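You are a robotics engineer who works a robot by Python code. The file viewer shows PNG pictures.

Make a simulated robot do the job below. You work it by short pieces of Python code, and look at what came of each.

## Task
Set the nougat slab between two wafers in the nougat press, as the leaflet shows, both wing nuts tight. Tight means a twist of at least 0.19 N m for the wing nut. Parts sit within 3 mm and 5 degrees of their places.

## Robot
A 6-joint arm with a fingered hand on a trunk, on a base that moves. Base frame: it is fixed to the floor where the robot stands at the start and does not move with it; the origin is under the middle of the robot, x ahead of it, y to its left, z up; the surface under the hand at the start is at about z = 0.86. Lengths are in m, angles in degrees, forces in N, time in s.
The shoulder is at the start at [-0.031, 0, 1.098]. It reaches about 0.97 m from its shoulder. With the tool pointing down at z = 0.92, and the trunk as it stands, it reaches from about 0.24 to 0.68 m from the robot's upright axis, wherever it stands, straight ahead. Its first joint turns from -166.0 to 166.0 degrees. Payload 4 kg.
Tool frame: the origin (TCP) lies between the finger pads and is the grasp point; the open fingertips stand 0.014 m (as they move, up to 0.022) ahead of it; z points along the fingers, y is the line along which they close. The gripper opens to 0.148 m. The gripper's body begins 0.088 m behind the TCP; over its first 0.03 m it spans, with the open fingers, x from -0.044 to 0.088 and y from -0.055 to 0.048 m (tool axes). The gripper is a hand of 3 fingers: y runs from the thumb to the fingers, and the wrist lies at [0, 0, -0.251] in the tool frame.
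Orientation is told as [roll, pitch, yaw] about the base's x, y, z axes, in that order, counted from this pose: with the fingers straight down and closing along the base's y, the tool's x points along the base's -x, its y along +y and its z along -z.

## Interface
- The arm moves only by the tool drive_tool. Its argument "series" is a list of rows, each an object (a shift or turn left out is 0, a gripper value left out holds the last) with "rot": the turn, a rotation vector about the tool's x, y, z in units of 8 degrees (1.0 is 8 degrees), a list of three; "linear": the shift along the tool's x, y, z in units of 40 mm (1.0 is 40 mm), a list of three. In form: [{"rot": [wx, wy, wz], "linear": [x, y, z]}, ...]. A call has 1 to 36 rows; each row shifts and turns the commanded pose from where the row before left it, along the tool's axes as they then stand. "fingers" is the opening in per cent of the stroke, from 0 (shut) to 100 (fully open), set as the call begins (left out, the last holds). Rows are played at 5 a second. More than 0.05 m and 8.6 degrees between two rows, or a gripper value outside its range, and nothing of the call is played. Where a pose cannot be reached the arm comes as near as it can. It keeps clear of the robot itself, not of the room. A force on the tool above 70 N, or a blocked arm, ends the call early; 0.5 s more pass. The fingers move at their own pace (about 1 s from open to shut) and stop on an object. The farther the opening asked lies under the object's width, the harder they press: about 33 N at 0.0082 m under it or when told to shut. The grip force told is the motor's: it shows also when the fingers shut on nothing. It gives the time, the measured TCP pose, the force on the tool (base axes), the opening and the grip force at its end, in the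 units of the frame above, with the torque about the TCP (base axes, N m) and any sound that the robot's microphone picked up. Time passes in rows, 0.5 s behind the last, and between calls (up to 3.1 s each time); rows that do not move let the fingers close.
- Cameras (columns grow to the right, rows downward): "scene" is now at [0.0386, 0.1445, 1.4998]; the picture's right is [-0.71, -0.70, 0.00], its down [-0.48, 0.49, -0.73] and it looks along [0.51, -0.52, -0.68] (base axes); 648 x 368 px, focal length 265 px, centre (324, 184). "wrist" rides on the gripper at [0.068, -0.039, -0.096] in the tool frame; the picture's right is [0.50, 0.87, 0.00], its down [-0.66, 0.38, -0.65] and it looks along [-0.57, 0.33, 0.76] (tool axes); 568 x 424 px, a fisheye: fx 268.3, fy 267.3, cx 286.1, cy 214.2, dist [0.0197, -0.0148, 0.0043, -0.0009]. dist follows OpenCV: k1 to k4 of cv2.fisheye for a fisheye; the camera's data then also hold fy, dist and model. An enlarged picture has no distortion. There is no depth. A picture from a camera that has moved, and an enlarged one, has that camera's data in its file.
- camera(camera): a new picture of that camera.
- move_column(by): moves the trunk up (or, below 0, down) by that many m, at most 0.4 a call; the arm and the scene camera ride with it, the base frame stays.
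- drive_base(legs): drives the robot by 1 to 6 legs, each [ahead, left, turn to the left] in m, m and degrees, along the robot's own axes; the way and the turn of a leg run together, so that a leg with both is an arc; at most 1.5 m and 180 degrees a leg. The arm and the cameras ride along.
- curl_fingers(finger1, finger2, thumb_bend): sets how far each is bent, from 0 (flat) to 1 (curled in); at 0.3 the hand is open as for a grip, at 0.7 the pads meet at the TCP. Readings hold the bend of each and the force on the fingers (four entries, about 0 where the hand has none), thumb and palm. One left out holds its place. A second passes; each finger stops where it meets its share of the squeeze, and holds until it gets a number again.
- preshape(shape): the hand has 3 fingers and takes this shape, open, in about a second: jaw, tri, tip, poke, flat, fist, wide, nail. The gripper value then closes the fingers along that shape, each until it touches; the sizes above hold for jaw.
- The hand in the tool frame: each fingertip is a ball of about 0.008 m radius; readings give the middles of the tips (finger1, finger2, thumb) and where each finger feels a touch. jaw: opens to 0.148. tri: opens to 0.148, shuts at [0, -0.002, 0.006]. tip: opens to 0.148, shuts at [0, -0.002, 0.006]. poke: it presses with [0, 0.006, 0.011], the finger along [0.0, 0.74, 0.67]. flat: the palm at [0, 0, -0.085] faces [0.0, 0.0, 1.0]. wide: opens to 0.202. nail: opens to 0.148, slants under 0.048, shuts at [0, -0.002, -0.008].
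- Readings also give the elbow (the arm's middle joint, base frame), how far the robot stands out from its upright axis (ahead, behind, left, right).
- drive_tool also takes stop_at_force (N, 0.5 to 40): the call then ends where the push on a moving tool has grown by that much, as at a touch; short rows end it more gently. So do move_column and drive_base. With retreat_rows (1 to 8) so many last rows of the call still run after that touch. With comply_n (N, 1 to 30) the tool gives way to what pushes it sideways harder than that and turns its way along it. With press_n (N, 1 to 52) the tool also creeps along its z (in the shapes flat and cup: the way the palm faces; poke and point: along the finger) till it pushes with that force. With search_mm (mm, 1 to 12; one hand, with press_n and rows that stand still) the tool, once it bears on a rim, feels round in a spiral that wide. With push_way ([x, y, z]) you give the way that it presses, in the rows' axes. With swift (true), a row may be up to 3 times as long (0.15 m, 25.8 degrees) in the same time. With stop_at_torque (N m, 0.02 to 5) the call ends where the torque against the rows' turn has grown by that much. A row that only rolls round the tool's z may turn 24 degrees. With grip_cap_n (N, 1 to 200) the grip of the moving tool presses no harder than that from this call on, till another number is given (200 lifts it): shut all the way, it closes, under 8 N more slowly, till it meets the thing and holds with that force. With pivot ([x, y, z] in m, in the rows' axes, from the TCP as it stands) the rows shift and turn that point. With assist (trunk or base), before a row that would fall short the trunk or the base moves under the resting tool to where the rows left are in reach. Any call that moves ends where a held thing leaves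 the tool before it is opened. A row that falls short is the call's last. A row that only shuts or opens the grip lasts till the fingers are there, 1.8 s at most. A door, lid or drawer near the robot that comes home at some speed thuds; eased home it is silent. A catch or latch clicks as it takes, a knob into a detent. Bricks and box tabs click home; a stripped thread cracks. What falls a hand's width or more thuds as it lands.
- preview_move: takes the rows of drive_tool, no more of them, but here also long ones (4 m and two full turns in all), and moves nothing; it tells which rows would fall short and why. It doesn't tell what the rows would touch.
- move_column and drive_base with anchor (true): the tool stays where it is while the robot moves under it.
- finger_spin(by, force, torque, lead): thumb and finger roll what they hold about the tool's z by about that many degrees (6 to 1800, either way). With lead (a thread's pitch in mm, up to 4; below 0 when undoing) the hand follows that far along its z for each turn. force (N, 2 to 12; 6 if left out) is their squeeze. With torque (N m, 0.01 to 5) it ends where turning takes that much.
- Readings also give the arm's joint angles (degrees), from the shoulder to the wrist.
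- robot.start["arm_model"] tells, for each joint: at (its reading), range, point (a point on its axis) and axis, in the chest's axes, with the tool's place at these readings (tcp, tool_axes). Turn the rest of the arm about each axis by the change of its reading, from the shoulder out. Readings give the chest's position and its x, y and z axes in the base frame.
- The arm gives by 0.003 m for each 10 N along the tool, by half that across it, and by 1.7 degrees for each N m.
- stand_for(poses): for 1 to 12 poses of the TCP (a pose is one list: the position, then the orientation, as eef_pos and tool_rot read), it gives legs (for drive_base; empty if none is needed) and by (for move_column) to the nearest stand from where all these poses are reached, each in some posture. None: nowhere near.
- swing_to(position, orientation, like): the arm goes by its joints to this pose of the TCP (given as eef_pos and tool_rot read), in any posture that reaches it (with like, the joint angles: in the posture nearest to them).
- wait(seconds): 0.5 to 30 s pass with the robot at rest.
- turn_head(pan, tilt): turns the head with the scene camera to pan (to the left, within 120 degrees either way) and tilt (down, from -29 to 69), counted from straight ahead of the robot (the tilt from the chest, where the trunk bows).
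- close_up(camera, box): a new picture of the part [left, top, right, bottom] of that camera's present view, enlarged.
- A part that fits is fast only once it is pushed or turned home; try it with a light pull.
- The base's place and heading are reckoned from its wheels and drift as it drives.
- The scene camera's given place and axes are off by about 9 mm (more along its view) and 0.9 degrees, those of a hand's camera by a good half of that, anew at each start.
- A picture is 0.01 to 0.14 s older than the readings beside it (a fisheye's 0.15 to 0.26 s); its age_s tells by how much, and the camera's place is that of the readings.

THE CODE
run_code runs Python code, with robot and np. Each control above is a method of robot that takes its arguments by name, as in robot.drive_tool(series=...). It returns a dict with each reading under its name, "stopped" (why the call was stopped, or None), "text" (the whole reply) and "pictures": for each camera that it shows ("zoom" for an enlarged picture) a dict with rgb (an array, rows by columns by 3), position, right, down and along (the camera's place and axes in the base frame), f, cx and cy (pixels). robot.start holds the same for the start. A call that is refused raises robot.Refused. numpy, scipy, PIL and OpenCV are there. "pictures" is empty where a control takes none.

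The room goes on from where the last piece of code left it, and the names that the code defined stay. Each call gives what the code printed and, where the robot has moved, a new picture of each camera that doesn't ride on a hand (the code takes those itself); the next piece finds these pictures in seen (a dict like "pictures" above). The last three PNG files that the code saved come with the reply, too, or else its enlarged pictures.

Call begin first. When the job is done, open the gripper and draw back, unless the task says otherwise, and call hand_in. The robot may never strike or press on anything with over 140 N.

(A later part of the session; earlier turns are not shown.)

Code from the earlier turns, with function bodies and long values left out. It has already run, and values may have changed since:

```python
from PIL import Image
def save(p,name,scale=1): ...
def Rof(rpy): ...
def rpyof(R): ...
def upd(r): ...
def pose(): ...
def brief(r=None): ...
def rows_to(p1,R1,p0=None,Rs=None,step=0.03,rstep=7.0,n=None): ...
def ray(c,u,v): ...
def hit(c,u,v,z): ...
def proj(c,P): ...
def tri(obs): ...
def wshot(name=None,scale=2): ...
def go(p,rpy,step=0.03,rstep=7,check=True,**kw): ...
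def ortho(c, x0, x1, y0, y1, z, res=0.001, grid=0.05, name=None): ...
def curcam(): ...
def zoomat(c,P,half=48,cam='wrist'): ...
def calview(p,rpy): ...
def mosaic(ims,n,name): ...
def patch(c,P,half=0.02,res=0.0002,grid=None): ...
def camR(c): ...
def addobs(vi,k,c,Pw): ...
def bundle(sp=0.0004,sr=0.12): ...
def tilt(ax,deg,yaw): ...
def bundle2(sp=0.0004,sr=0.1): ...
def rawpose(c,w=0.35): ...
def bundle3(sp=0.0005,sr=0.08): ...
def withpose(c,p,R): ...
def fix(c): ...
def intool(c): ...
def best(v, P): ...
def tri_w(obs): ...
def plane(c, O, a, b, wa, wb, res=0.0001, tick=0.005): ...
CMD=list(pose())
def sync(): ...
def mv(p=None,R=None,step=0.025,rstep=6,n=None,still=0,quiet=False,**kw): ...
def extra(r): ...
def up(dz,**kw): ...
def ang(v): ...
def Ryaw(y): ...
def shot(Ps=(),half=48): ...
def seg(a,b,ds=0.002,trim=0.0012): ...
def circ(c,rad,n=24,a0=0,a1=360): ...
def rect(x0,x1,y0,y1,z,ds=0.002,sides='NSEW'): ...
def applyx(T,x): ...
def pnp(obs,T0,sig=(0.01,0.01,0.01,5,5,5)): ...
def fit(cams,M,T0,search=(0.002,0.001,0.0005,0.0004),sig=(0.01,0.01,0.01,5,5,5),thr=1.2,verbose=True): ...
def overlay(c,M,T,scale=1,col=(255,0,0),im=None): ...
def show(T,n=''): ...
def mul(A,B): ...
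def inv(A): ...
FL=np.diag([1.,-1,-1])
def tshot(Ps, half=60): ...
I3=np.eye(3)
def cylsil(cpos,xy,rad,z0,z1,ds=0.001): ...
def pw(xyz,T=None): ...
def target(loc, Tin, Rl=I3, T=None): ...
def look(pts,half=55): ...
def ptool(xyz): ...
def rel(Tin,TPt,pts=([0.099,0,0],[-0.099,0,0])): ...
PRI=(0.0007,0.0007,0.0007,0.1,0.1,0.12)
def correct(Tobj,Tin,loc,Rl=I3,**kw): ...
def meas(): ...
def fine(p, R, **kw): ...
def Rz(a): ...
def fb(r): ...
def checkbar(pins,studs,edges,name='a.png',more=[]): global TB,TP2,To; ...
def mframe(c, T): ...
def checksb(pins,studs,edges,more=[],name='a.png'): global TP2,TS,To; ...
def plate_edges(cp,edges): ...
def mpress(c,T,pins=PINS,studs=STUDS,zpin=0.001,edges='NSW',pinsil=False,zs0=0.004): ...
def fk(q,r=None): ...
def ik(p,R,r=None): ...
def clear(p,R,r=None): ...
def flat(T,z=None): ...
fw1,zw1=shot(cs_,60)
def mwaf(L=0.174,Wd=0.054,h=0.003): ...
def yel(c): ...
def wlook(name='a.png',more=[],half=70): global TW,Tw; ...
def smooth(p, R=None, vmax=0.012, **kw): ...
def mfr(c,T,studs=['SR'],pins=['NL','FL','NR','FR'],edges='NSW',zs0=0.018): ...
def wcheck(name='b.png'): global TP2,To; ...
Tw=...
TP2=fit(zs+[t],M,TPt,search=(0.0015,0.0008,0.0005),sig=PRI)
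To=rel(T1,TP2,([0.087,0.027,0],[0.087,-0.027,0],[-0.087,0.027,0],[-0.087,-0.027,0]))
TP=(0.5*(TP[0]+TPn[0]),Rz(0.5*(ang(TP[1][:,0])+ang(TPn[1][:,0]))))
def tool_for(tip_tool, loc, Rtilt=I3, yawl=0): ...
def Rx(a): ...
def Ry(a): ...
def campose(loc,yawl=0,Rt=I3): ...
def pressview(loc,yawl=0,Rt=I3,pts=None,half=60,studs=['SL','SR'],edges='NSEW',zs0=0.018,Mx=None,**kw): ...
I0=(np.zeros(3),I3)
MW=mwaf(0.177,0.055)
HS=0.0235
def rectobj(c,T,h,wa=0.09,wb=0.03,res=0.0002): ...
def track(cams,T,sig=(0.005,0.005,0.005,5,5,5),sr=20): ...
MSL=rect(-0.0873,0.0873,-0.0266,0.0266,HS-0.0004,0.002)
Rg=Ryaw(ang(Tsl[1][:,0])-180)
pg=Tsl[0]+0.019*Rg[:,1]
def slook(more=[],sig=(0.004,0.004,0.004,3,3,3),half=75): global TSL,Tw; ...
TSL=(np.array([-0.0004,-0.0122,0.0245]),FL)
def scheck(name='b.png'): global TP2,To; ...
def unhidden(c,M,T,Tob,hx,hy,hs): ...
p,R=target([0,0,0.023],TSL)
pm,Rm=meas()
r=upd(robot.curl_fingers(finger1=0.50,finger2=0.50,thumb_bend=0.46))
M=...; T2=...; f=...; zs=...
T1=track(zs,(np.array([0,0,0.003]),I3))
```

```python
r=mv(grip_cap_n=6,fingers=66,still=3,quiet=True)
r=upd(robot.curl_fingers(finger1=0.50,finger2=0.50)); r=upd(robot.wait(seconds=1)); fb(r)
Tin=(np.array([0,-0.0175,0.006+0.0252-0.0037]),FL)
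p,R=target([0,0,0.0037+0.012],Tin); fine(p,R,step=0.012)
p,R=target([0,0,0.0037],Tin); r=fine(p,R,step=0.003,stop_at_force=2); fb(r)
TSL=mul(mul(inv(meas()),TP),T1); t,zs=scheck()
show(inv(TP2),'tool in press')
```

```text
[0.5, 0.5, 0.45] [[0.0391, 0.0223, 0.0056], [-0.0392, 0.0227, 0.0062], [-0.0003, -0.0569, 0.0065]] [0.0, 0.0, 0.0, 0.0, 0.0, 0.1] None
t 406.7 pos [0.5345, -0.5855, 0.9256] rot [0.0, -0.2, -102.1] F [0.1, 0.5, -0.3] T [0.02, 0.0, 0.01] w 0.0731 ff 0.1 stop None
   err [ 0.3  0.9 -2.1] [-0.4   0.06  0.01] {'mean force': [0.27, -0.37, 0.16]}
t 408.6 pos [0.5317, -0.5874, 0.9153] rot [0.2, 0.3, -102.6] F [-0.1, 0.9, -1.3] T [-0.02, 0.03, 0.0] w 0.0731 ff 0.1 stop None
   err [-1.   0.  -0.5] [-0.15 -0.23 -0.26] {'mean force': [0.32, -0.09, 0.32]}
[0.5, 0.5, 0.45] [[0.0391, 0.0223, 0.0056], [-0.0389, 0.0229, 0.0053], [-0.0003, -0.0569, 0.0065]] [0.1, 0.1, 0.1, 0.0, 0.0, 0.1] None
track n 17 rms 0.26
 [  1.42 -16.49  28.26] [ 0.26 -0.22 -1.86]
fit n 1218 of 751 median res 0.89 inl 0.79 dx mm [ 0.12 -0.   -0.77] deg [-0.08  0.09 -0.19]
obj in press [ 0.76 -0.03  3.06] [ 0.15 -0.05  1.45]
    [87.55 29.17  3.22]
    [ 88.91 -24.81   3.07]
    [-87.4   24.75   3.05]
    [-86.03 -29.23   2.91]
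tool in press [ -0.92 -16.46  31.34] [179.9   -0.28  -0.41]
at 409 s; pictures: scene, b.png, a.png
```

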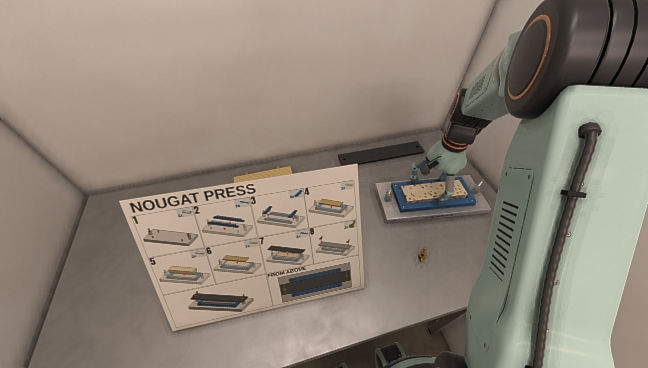

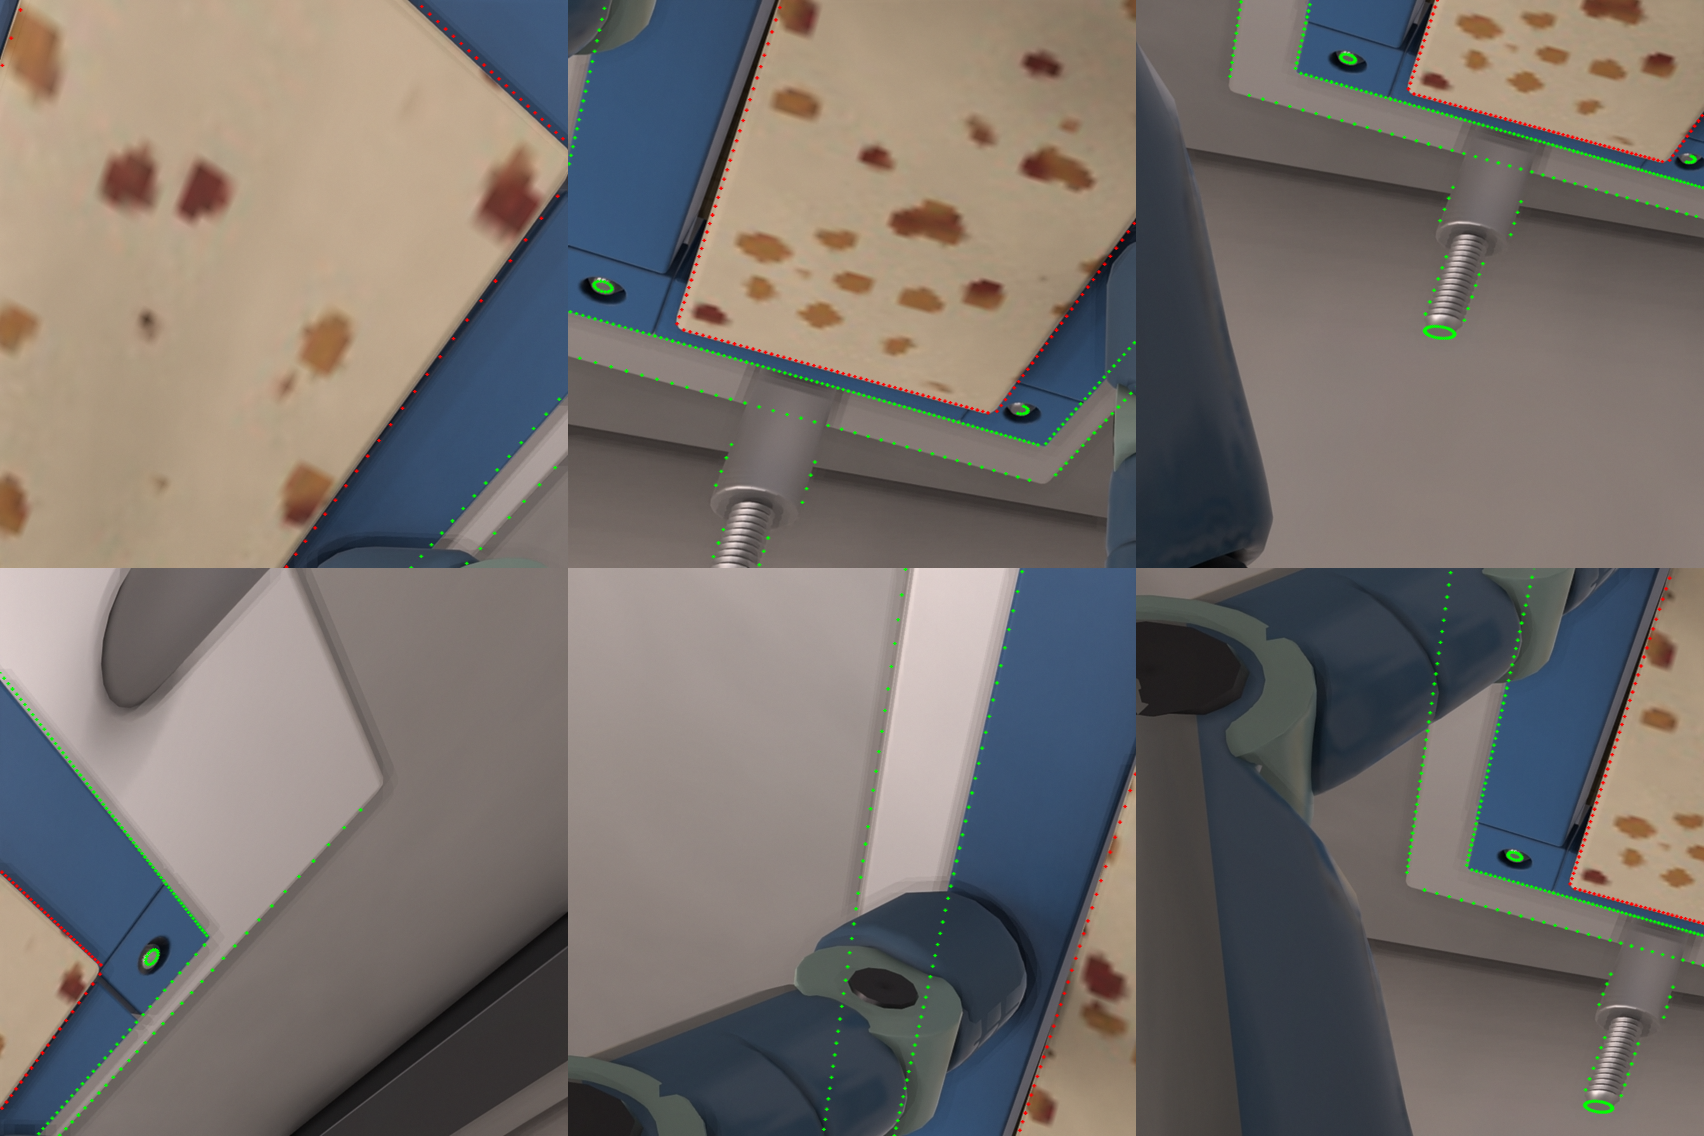

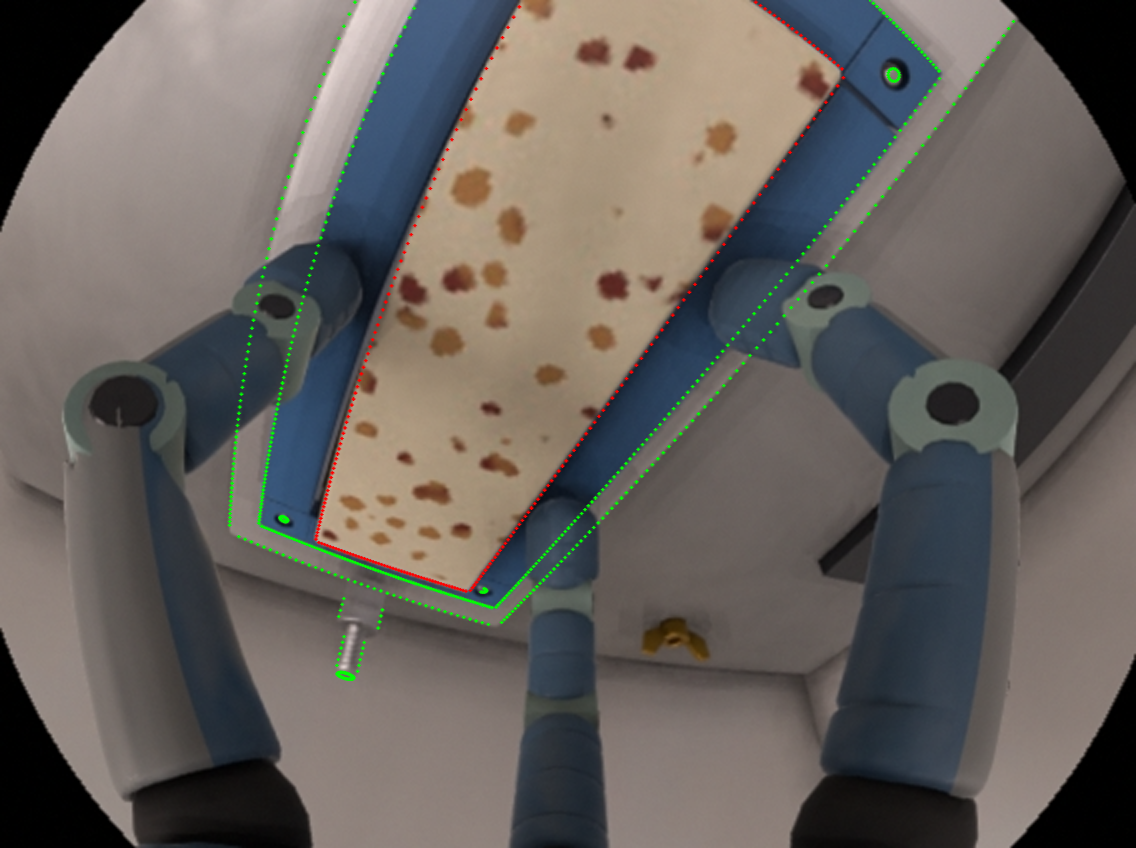

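```python
r=mv(CMD[0]+TP[1]@[0.0005,0.0046,-0.0006],Rz(0.3)@CMD[1],step=0.001,stop_at_force=3,still=2); fb(r)
TSL=(TSL[0]+[0,0.0046,-0.0006],TSL[1])
for b in [0.475,0.495,0.505,0.515]:
    r=upd(robot.curl_fingers(thumb_bend=b)); fb(r)
    if r['finger forces'][4]>3.5: break
brief(r); t,zs=scheck()
```

```text
RESYNC
t 410.9 pos [0.5268, -0.587, 0.9141] rot [0.3, 0.1, -102.0] F [0.8, -0.2, -0.1] T [-0.03, -0.03, 0.04] w 0.0731 ff 0.7 stop stopped in row 7: the force on the tool changed by as much as was asked; the commanded pose now lies on the row's line, as far along as the tool got
   err [-1.5 -1.1 -1.1] [-0.37 -0.29  0.04] {'mean force': [0.82, -0.1, 1.99], 'touch': [None, [-0.0389, 0.0192, 0.0105], None], 'stopped in row 7': "the force on the tool changed by as much as was asked; the commanded pose now lies on the row's line, as far along as the tool got"}
[0.5, 0.5, 0.45] [[0.0396, 0.0231, 0.0069], [-0.0384, 0.0214, 0.0063], [-0.0003, -0.0569, 0.0065]] [0.0, 1.1, 0.1, 0.1, 0.0, 0.0] [None, [-0.0389, 0.0192, 0.0105], None]
[0.5, 0.5, 0.47] [[0.0396, 0.0231, 0.0069], [-0.0387, 0.0235, 0.0057], [0.0001, -0.0515, 0.0065]] [0.0, 0.9, 0.0, 0.1, 0.1, 0.0] [None, [-0.0409, 0.02, 0.0139], None]
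[0.5, 0.5, 0.49] [[0.0396, 0.0231, 0.0069], [-0.0392, 0.0223, 0.0048], [0.0002, -0.0466, 0.006]] [0.0, 0.2, 0.0, 0.0, 0.3, 0.0] None
[0.5, 0.5, 0.5] [[0.0396, 0.0231, 0.0069], [-0.0395, 0.0228, 0.006], [0.0005, -0.0455, 0.0052]] [0.5, 2.7, 0.0, 0.1, 1.9, 0.0] [[0.039, 0.0157, 0.005], [-0.0406, 0.0194, 0.01], [-0.0012, -0.0372, 0.0054]]
[0.5, 0.5, 0.51] [[0.0376, 0.0232, 0.0073], [-0.0386, 0.0229, 0.0066], [-0.0001, -0.0433, 0.0065]] [1.7, 3.2, 0.0, 0.0, 4.1, 0.0] [[0.0379, 0.0175, 0.0067], [-0.0407, 0.0179, 0.0098], [0.0002, -0.0367, 0.0063]]
t 415.1 pos [0.5263, -0.5869, 0.9143] rot [0.2, 0.3, -102.0] F [-1.6, 0.9, 1.4] T [-0.06, -0.07, 0.01] w 0.0619 ff 4.2 stop None
track n 17 rms 0.28
 [  0.62 -10.09  28.3 ] [ 0.43 -0.24 -0.01]
fit n 1206 of 751 median res 0.75 inl 0.82 dx mm [-0.96 -0.57 -0.06] deg [-0.23  0.07 -0.27]
obj in press [ 0.65 -2.01  2.92] [0.44 0.04 0.08]
    [88.11 25.11  3.07]
    [ 88.19 -28.89   2.66]
    [-86.89  24.86   3.18]
    [-86.81 -29.14   2.77]
at 415 s; pictures: scene, b.png, a.png
```

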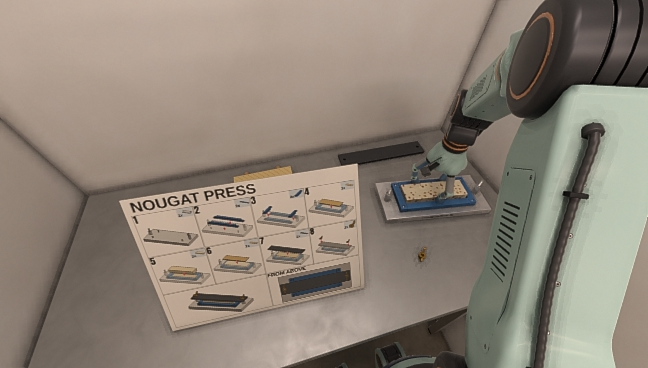

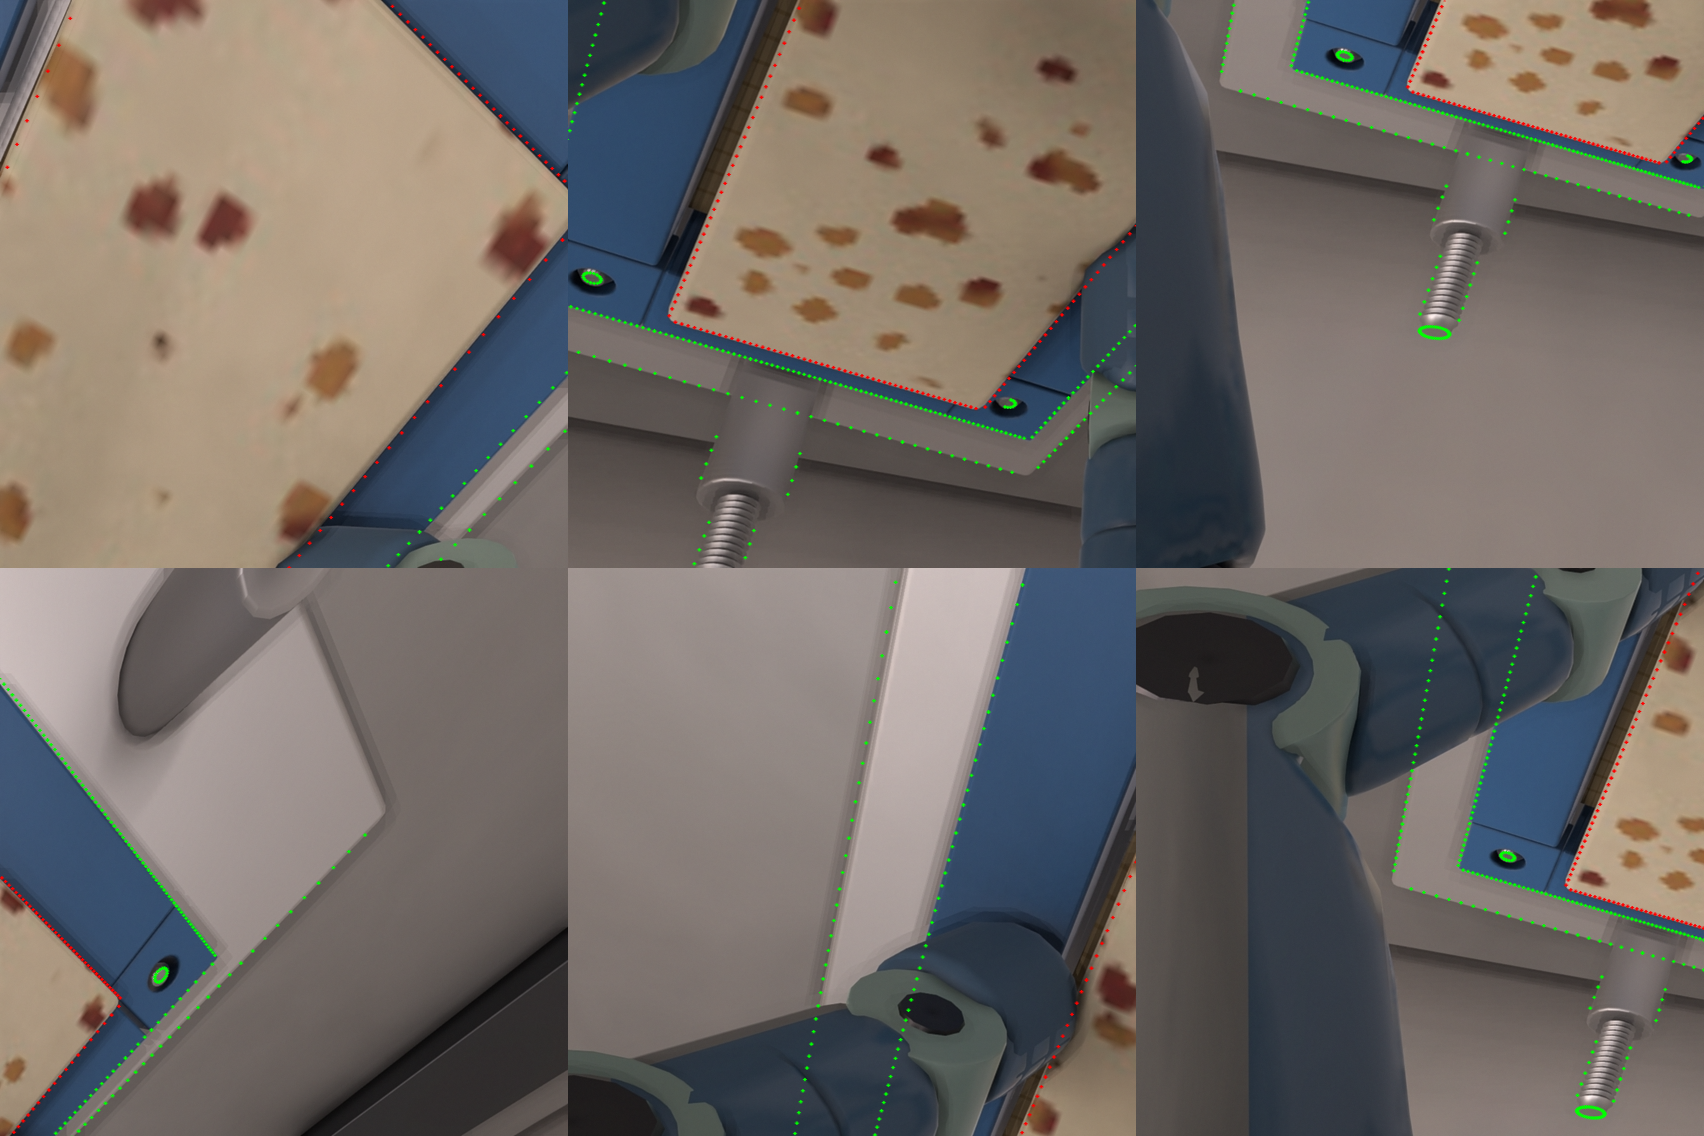

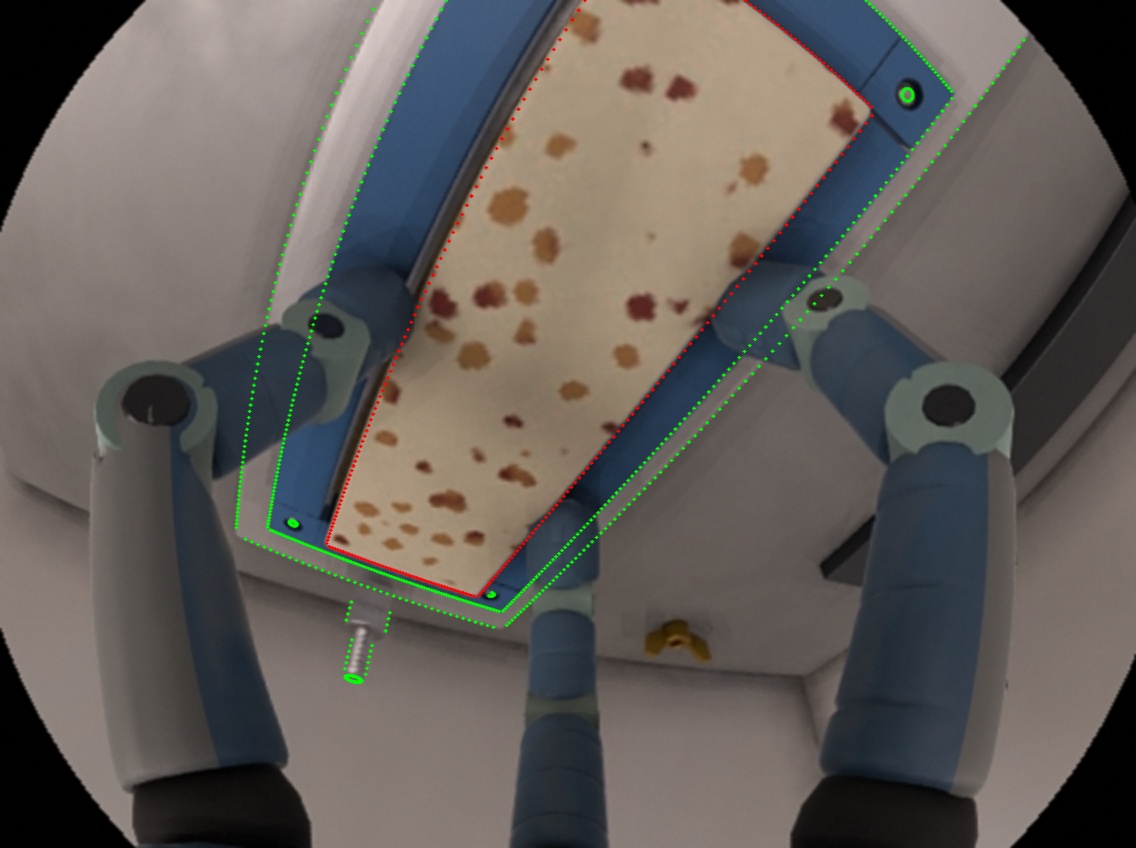

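```python
r=mv(CMD[0]+TP[1]@[-0.0003,0.002,0.0005],step=0.0007,still=3); fb(r); t,zs=scheck()
if abs(To[0][1])>0.0007:
    r=mv(CMD[0]+TP[1]@[0,-To[0][1],0],step=0.0007,still=3); fb(r); t,zs=scheck()
```

```text
t 416.4 pos [0.5255, -0.5876, 0.9154] rot [0.3, 0.3, -101.9] F [2.0, 1.2, 1.6] T [-0.04, -0.04, 0.01] w 0.0619 ff 4.2 stop None
   err [ 0.7 -0.7  0.8] [ 0.2  -0.04  0.1 ] {'mean force': [0.56, 0.58, 0.15], 'touch': [[0.0384, 0.0174, 0.006], [-0.0396, 0.0185, 0.009], [-0.0001, -0.0364, 0.006]]}
[0.5, 0.49, 0.51] [[0.0384, 0.0241, 0.0067], [-0.0393, 0.0246, 0.0067], [-0.0001, -0.0433, 0.0065]] [1.9, 2.6, 0.0, 0.0, 3.3, 0.0] [[0.0384, 0.0174, 0.006], [-0.0396, 0.0185, 0.009], [-0.0001, -0.0364, 0.006]]
track n 17 rms 0.24
 [ 0.67 -9.22 28.4 ] [ 0.39 -0.21 -0.19]
fit n 1007 of 683 median res 0.93 inl 0.81 dx mm [-1.2   0.23 -0.95] deg [-0.26  0.11 -0.3 ]
obj in press [ 0.26 -1.16  2.84] [0.38 0.04 0.24]
    [87.64 26.2   2.95]
    [ 87.87 -27.79   2.6 ]
    [-87.36  25.48   3.07]
    [-87.13 -28.52   2.72]
t 417.5 pos [0.5232, -0.5862, 0.915] rot [0.3, 0.3, -101.9] F [0.6, -0.2, 0.7] T [-0.06, -0.09, 0.02] w 0.0615 ff 4.9 stop None
   err [-0.4  0.4  0.4] [ 0.2  -0.04  0.1 ] {'mean force': [0.44, -0.18, 0.03], 'touch': [[0.0391, 0.0175, 0.0073], [-0.0397, 0.0189, 0.0084], [-0.0003, -0.0363, 0.0059]]}
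[0.5, 0.49, 0.51] [[0.0384, 0.0241, 0.0067], [-0.0393, 0.0246, 0.0067], [-0.0001, -0.0433, 0.0065]] [2.0, 2.7, 0.1, 0.1, 3.3, 0.0] [[0.0391, 0.0175, 0.0073], [-0.0397, 0.0189, 0.0084], [-0.0003, -0.0363, 0.0059]]
track n 18 rms 0.23
 [ 0.58 -9.15 28.4 ] [ 0.39 -0.21 -0.2 ]
fit n 1110 of 724 median res 0.84 inl 0.8 dx mm [-1.15 -0.6  -0.78] deg [-0.33  0.13 -0.32]
obj in press [ 0.33 -0.48  2.79] [0.4  0.06 0.24]
    [87.72 26.87  2.88]
    [ 87.94 -27.12   2.5 ]
    [-87.28  26.15   3.08]
    [-87.06 -27.84   2.7 ]
at 418 s; pictures: scene, b.png, a.png
```

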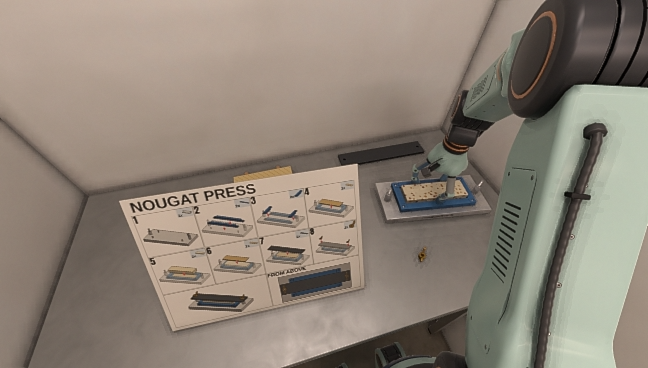

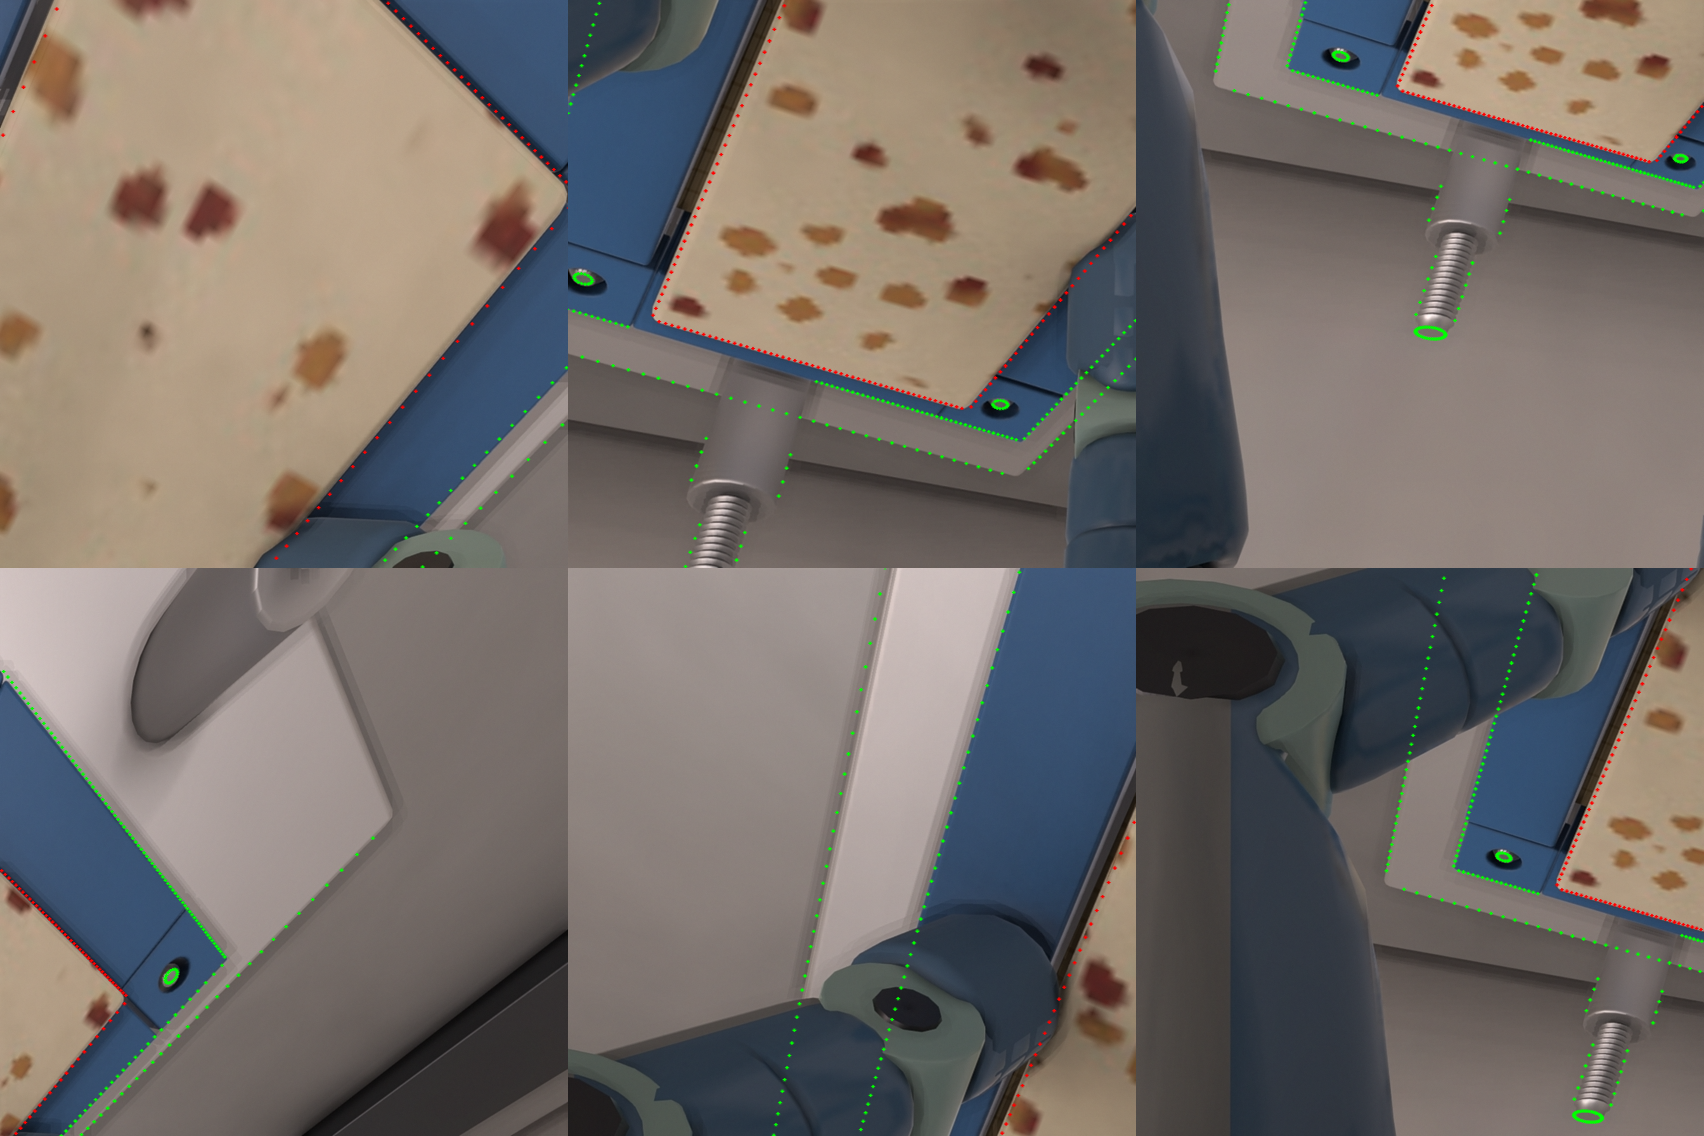

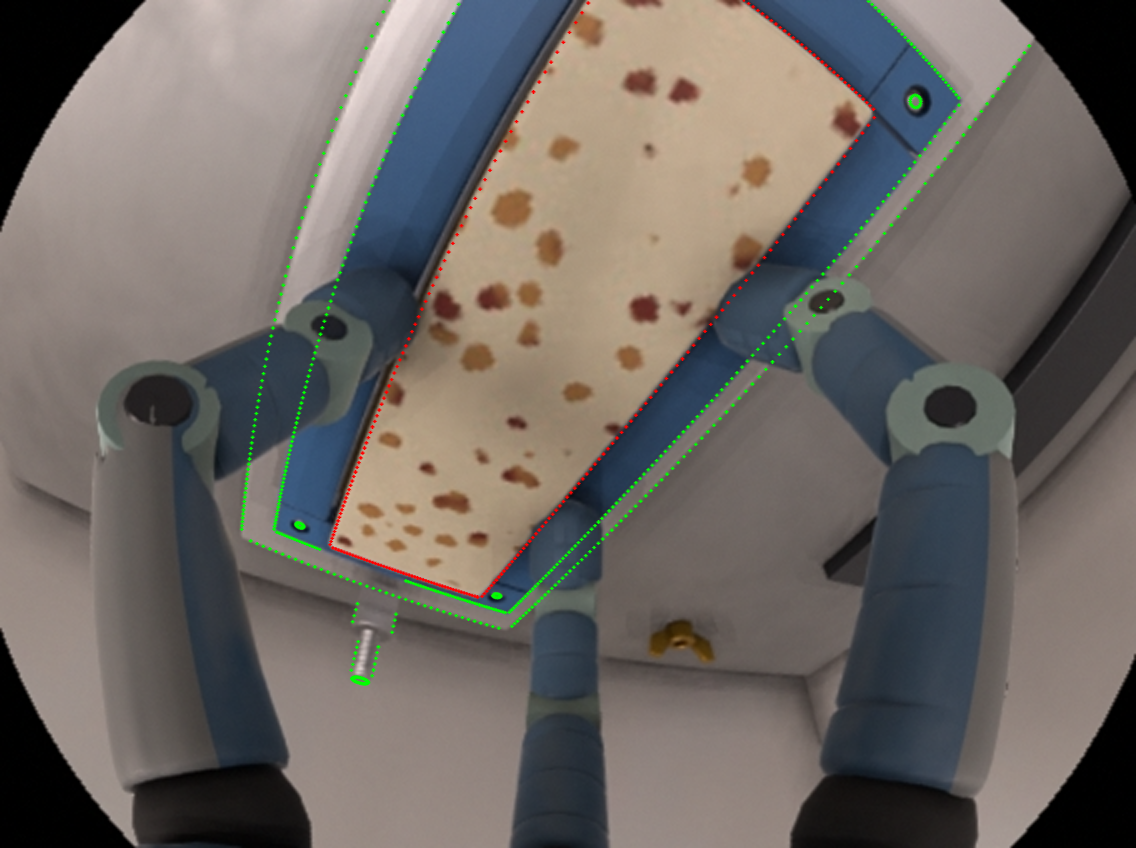

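```python
r=upd(robot.curl_fingers(finger1=0.46,finger2=0.46,thumb_bend=0.47)); fb(r)
up(0.03,step=0.006)
f,zs,M,T2=pressview([0.085,0.0,0.20],fingers=90,pts=[[0.08,-0.02,0.02],[0.02,0.0,0.027],[-0.07,0,0.02],[-0.132,0,0.04],[0.06,0.04,0.01]],half=70); show(T2)
T1=track(zs,(np.array([0,0,0.003]),I3)); show(T1)
Image.fromarray(overlay(f,M,I0,2,col=(0,255,0),im=overlay(f,MSL,T1,2))).save('b.png')
Tw2=fit([yel(c) for c in zw1+[fw1]],MW,(np.array([0.7415,-0.136,0.874]),Rz(86.7)),search=(0.003,0.0015,0.0008),sig=(0.004,0.004,0.004,0.3,0.3,2),thr=6); show(Tw2)
Tw2=flat(Tw2)
Rg=Ryaw(ang(Tw2[1][:,0])-180); pg=Tw2[0]+0.0205*Rg[:,1]; pg[2]=Tw2[0][2]+0.007; print(pg,clear(pg,Rg))
mv([0.66,-0.44,1.02],Rg,fingers=60); mv([0.73,-0.2,1.0]); 
print(robot.preview_move(series=rows_to(pg,Rg))['text'])
```

```text
[0.46, 0.46, 0.47] [[0.0447, 0.027, 0.0075], [-0.0446, 0.0274, 0.0054], [0.0007, -0.0512, 0.0059]] [0.1, 0.4, 0.0, 0.0, 0.1, 0.0] None
t 420.3 pos [0.5232, -0.5859, 0.9448] rot [0.1, 0.3, -102.0] F [0.6, 0.6, 0.5] T [0.0, -0.01, -0.04] w 0.0733 ff 0.0 stop None
   err [-0.4  0.7  0.2] [0.24 0.15 0.  ] {}
t 421.6 pos [0.5543, -0.571, 0.9937] rot [0.1, 0.3, -102.0] F [-0.2, 0.6, 0.6] T [0.0, 0.02, -0.01] w 0.1331 ff 0.1 stop None
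   err [ 0.7 -0.9  0.6] [ 0.27 -0.16  0.34] {'mean force': [0.31, 0.09, 0.13]}
fit n 377 of 458 median res 0.54 inl 0.9 dx mm [ 0.57 -0.23 -0.53] deg [-0.39  0.07  0.01]
 [ 516.3  -583.38  882.67] [-2.000e-02  4.000e-01  7.766e+01]
track n 42 rms 0.25
 [0.21 0.45 3.85] [ 0.07 -0.42  0.47]
Traceback (most recent call last):
  File "code86", line 7, in <module>
    Tw2=fit([yel(c) for c in zw1+[fw1]],MW,(np.array([0.7415,-0.136,0.874]),Rz(86.7)),search=(0.003,0.0015,0.0008),sig=(0.004,0.004,0.004,0.3,0.3,2),thr=6); show(Tw2)
             ~~~^^^
  File "code70", line 3, in yel
    a=gaussian_filter(np.asarray(c['rgb']).astype('float32'),(0.6,0.6,0)); s=a.sum(2)+10
                                 ~^^^^^^^
TypeError: 'NoneType' object is not subscriptable
at 422 s; pictures: scene, b.png
```

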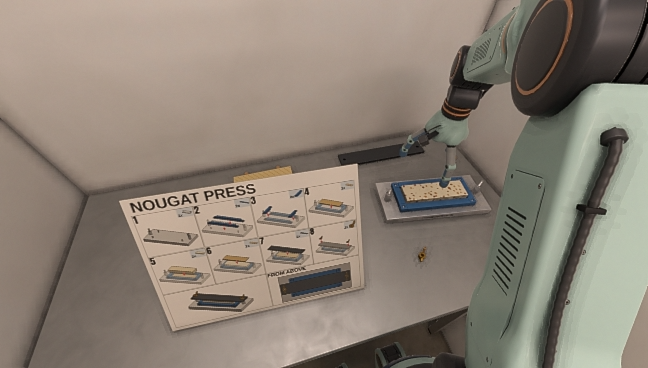

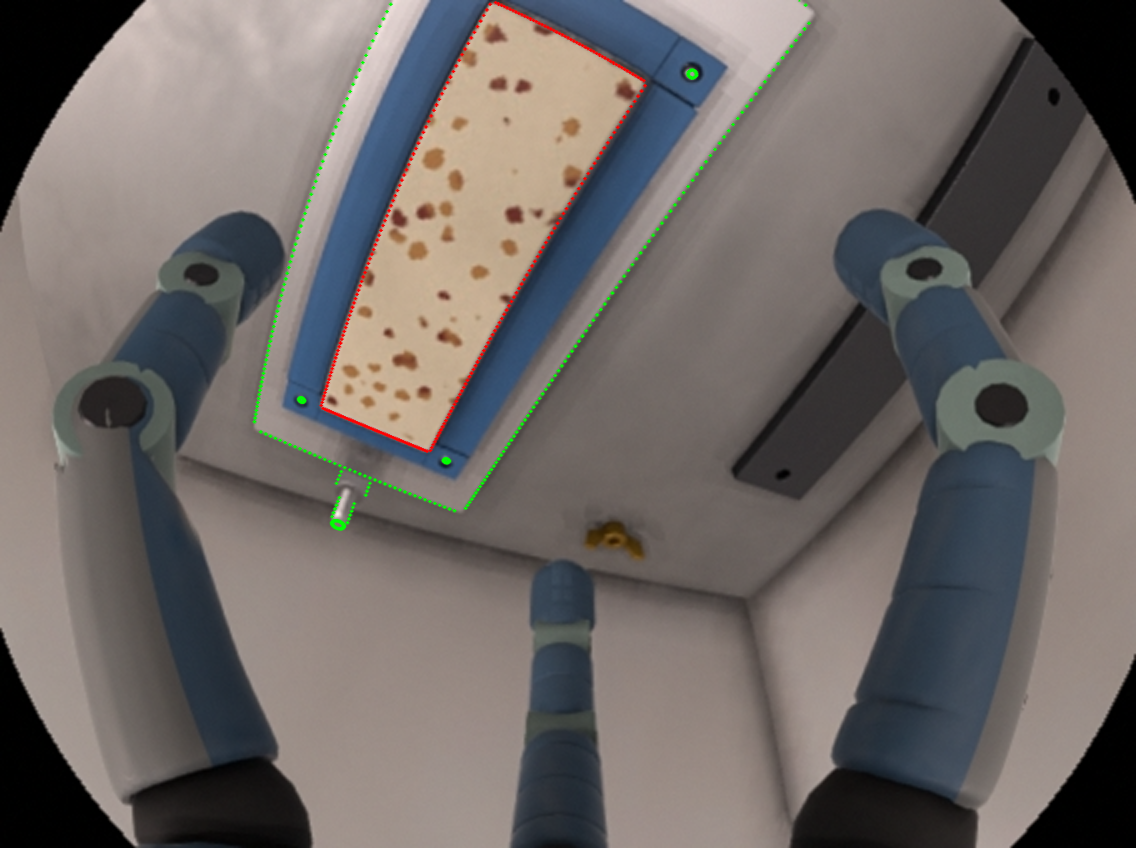

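```python
Tw2=fit([yel(c) for c in zw1+[fw1] if c],MW,(np.array([0.7415,-0.136,0.874]),Rz(86.7)),search=(0.003,0.0015,0.0008),sig=(0.004,0.004,0.004,0.3,0.3,2),thr=6); show(Tw2)
Tw2=flat(Tw2)
Rg=Ryaw(ang(Tw2[1][:,0])-180); pg=Tw2[0]+0.0205*Rg[:,1]; pg[2]=Tw2[0][2]+0.007; print(pg,clear(pg,Rg))
mv([0.66,-0.44,1.02],Rg,fingers=66); mv([0.73,-0.2,1.0]); 
print(robot.preview_move(series=rows_to(pg,Rg))['text'])
```

```text
fit n 631 of 286 median res 0.7 inl 0.84 dx mm [ 0.73 -0.4   0.41] deg [ 0.54 -0.9   0.18]
 [ 742.23 -136.4   874.41] [-0.87 -0.59 86.88]
[ 0.7626952  -0.13751201  0.88140863] {'q': array([-14.,  55.,   0.,  50.,  -2.,  67.,  19.]), 'cost': np.float64(0.0), 'fore': np.float64(0.1), 'upper': np.float64(0.117), 'hand': np.float64(0.244), 'elbow': array([ 0.442, -0.225,  1.233])}
t 423.5 pos [0.6601, -0.4366, 1.0204] rot [-0.3, -0.1, -93.0] F [-0.5, 0.2, 0.4] T [0.01, 0.02, -0.03] w 0.0982 ff 0.0 stop None
   err [0.1 3.4 0.4] [-0.08  0.3   0.12] {}
t 426.2 pos [0.7312, -0.202, 1.0029] rot [-0.2, 0.0, -93.0] F [0.1, -0.6, -0.2] T [0.0, 0.0, 0.01] w 0.0983 ff 0.0 stop None
   err [ 1.2 -2.   2.9] [0.01 0.2  0.12] {}
every row is in reach
fingertips at the last pose, as now bent (base frame): [[0.793, -0.088, 0.874], [0.788, -0.186, 0.874], [0.707, -0.132, 0.874]]
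at 426 s; pictures: scene
```

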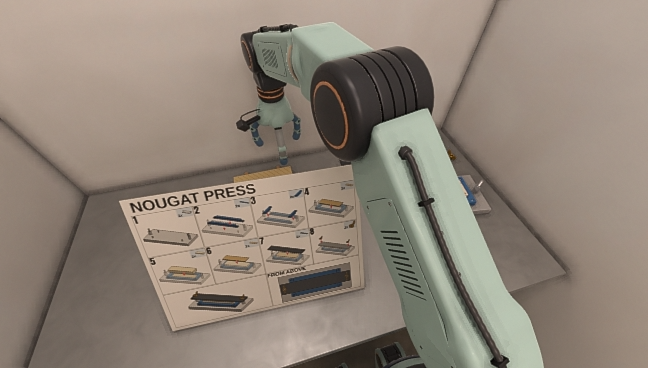

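```python
r=upd(robot.move_column(by=0.02,anchor=True)); brief(); print(r['chest position']); sync()
print(clear(pg,Rg))
mv(grip_cap_n=10,quiet=True)
r=upd(robot.curl_fingers(finger1=0.565,finger2=0.565)); r=upd(robot.curl_fingers(thumb_bend=0.425)); fb(r)
mv(pg+[0,0,0.07],Rg,step=0.015,stop_at_force=3)
r=fine(pg+[0,0,0.02],Rg,step=0.01,stop_at_force=3); fb(r)
TW=mul(inv(meas()),Tw2); t,zs=wlook()
Twf=mul(Tw,TW); show(Twf)
mosaic([z['rgb'] for z in zs],3,'b.png')
```

```text
t 427.3 pos [0.7306, -0.1996, 1.0022] rot [-0.2, 0.0, -93.0] F [-0.4, 0.7, -0.1] T [0.02, -0.02, 0.01] w 0.0983 ff 0.1 stop None
[0.0745, -0.3073, 1.1243]
{'q': array([-14.,  56.,   0.,  52.,  -2.,  64.,  19.]), 'cost': np.float64(0.0), 'fore': np.float64(0.112), 'upper': np.float64(0.129), 'hand': np.float64(0.244), 'elbow': array([ 0.447, -0.223,  1.25 ])}
[0.56, 0.56, 0.43] [[0.0291, 0.0168, 0.0063], [-0.0304, 0.0171, 0.0062], [0.0008, -0.0586, 0.006]] [0.0, 0.0, 0.1, 0.0, 0.1, 0.0] None
t 433.6 pos [0.7634, -0.1371, 0.9502] rot [0.1, 0.1, -93.1] F [-0.4, -0.1, -0.2] T [0.02, 0.01, -0.05] w 0.0665 ff 0.1 stop None
   err [ 0.7  0.4 -1.2] [ 0.09 -0.11  0.02] {}
t 436.1 pos [0.7641, -0.1387, 0.9022] rot [0.1, 0.2, -93.1] F [0.2, -0.1, 0.4] T [-0.02, -0.02, 0.01] w 0.0665 ff 0.0 stop None
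   err [ 2.5 -0.8 -0.3] [ 0.31 -0.22  0.07] {'mean force': [0.25, -0.34, -0.36]}
[0.56, 0.56, 0.43] [[0.0291, 0.0168, 0.0063], [-0.0304, 0.0171, 0.0062], [0.0008, -0.0586, 0.006]] [0.1, 0.0, 0.1, 0.1, 0.0, 0.0] None
fit n 220 of 286 median res 0.05 inl 1.0 dx mm [-0.02  0.06  0.33] deg [ 0.16 -0.13 -0.01]
 [ -0.6  -19.98  28.3 ] [ 0.08 -0.18  0.13]
 [ 743.86 -137.95  873.79] [-4.000e-02  2.000e-02  8.674e+01]
at 436 s; pictures: scene, a.png, b.png
```

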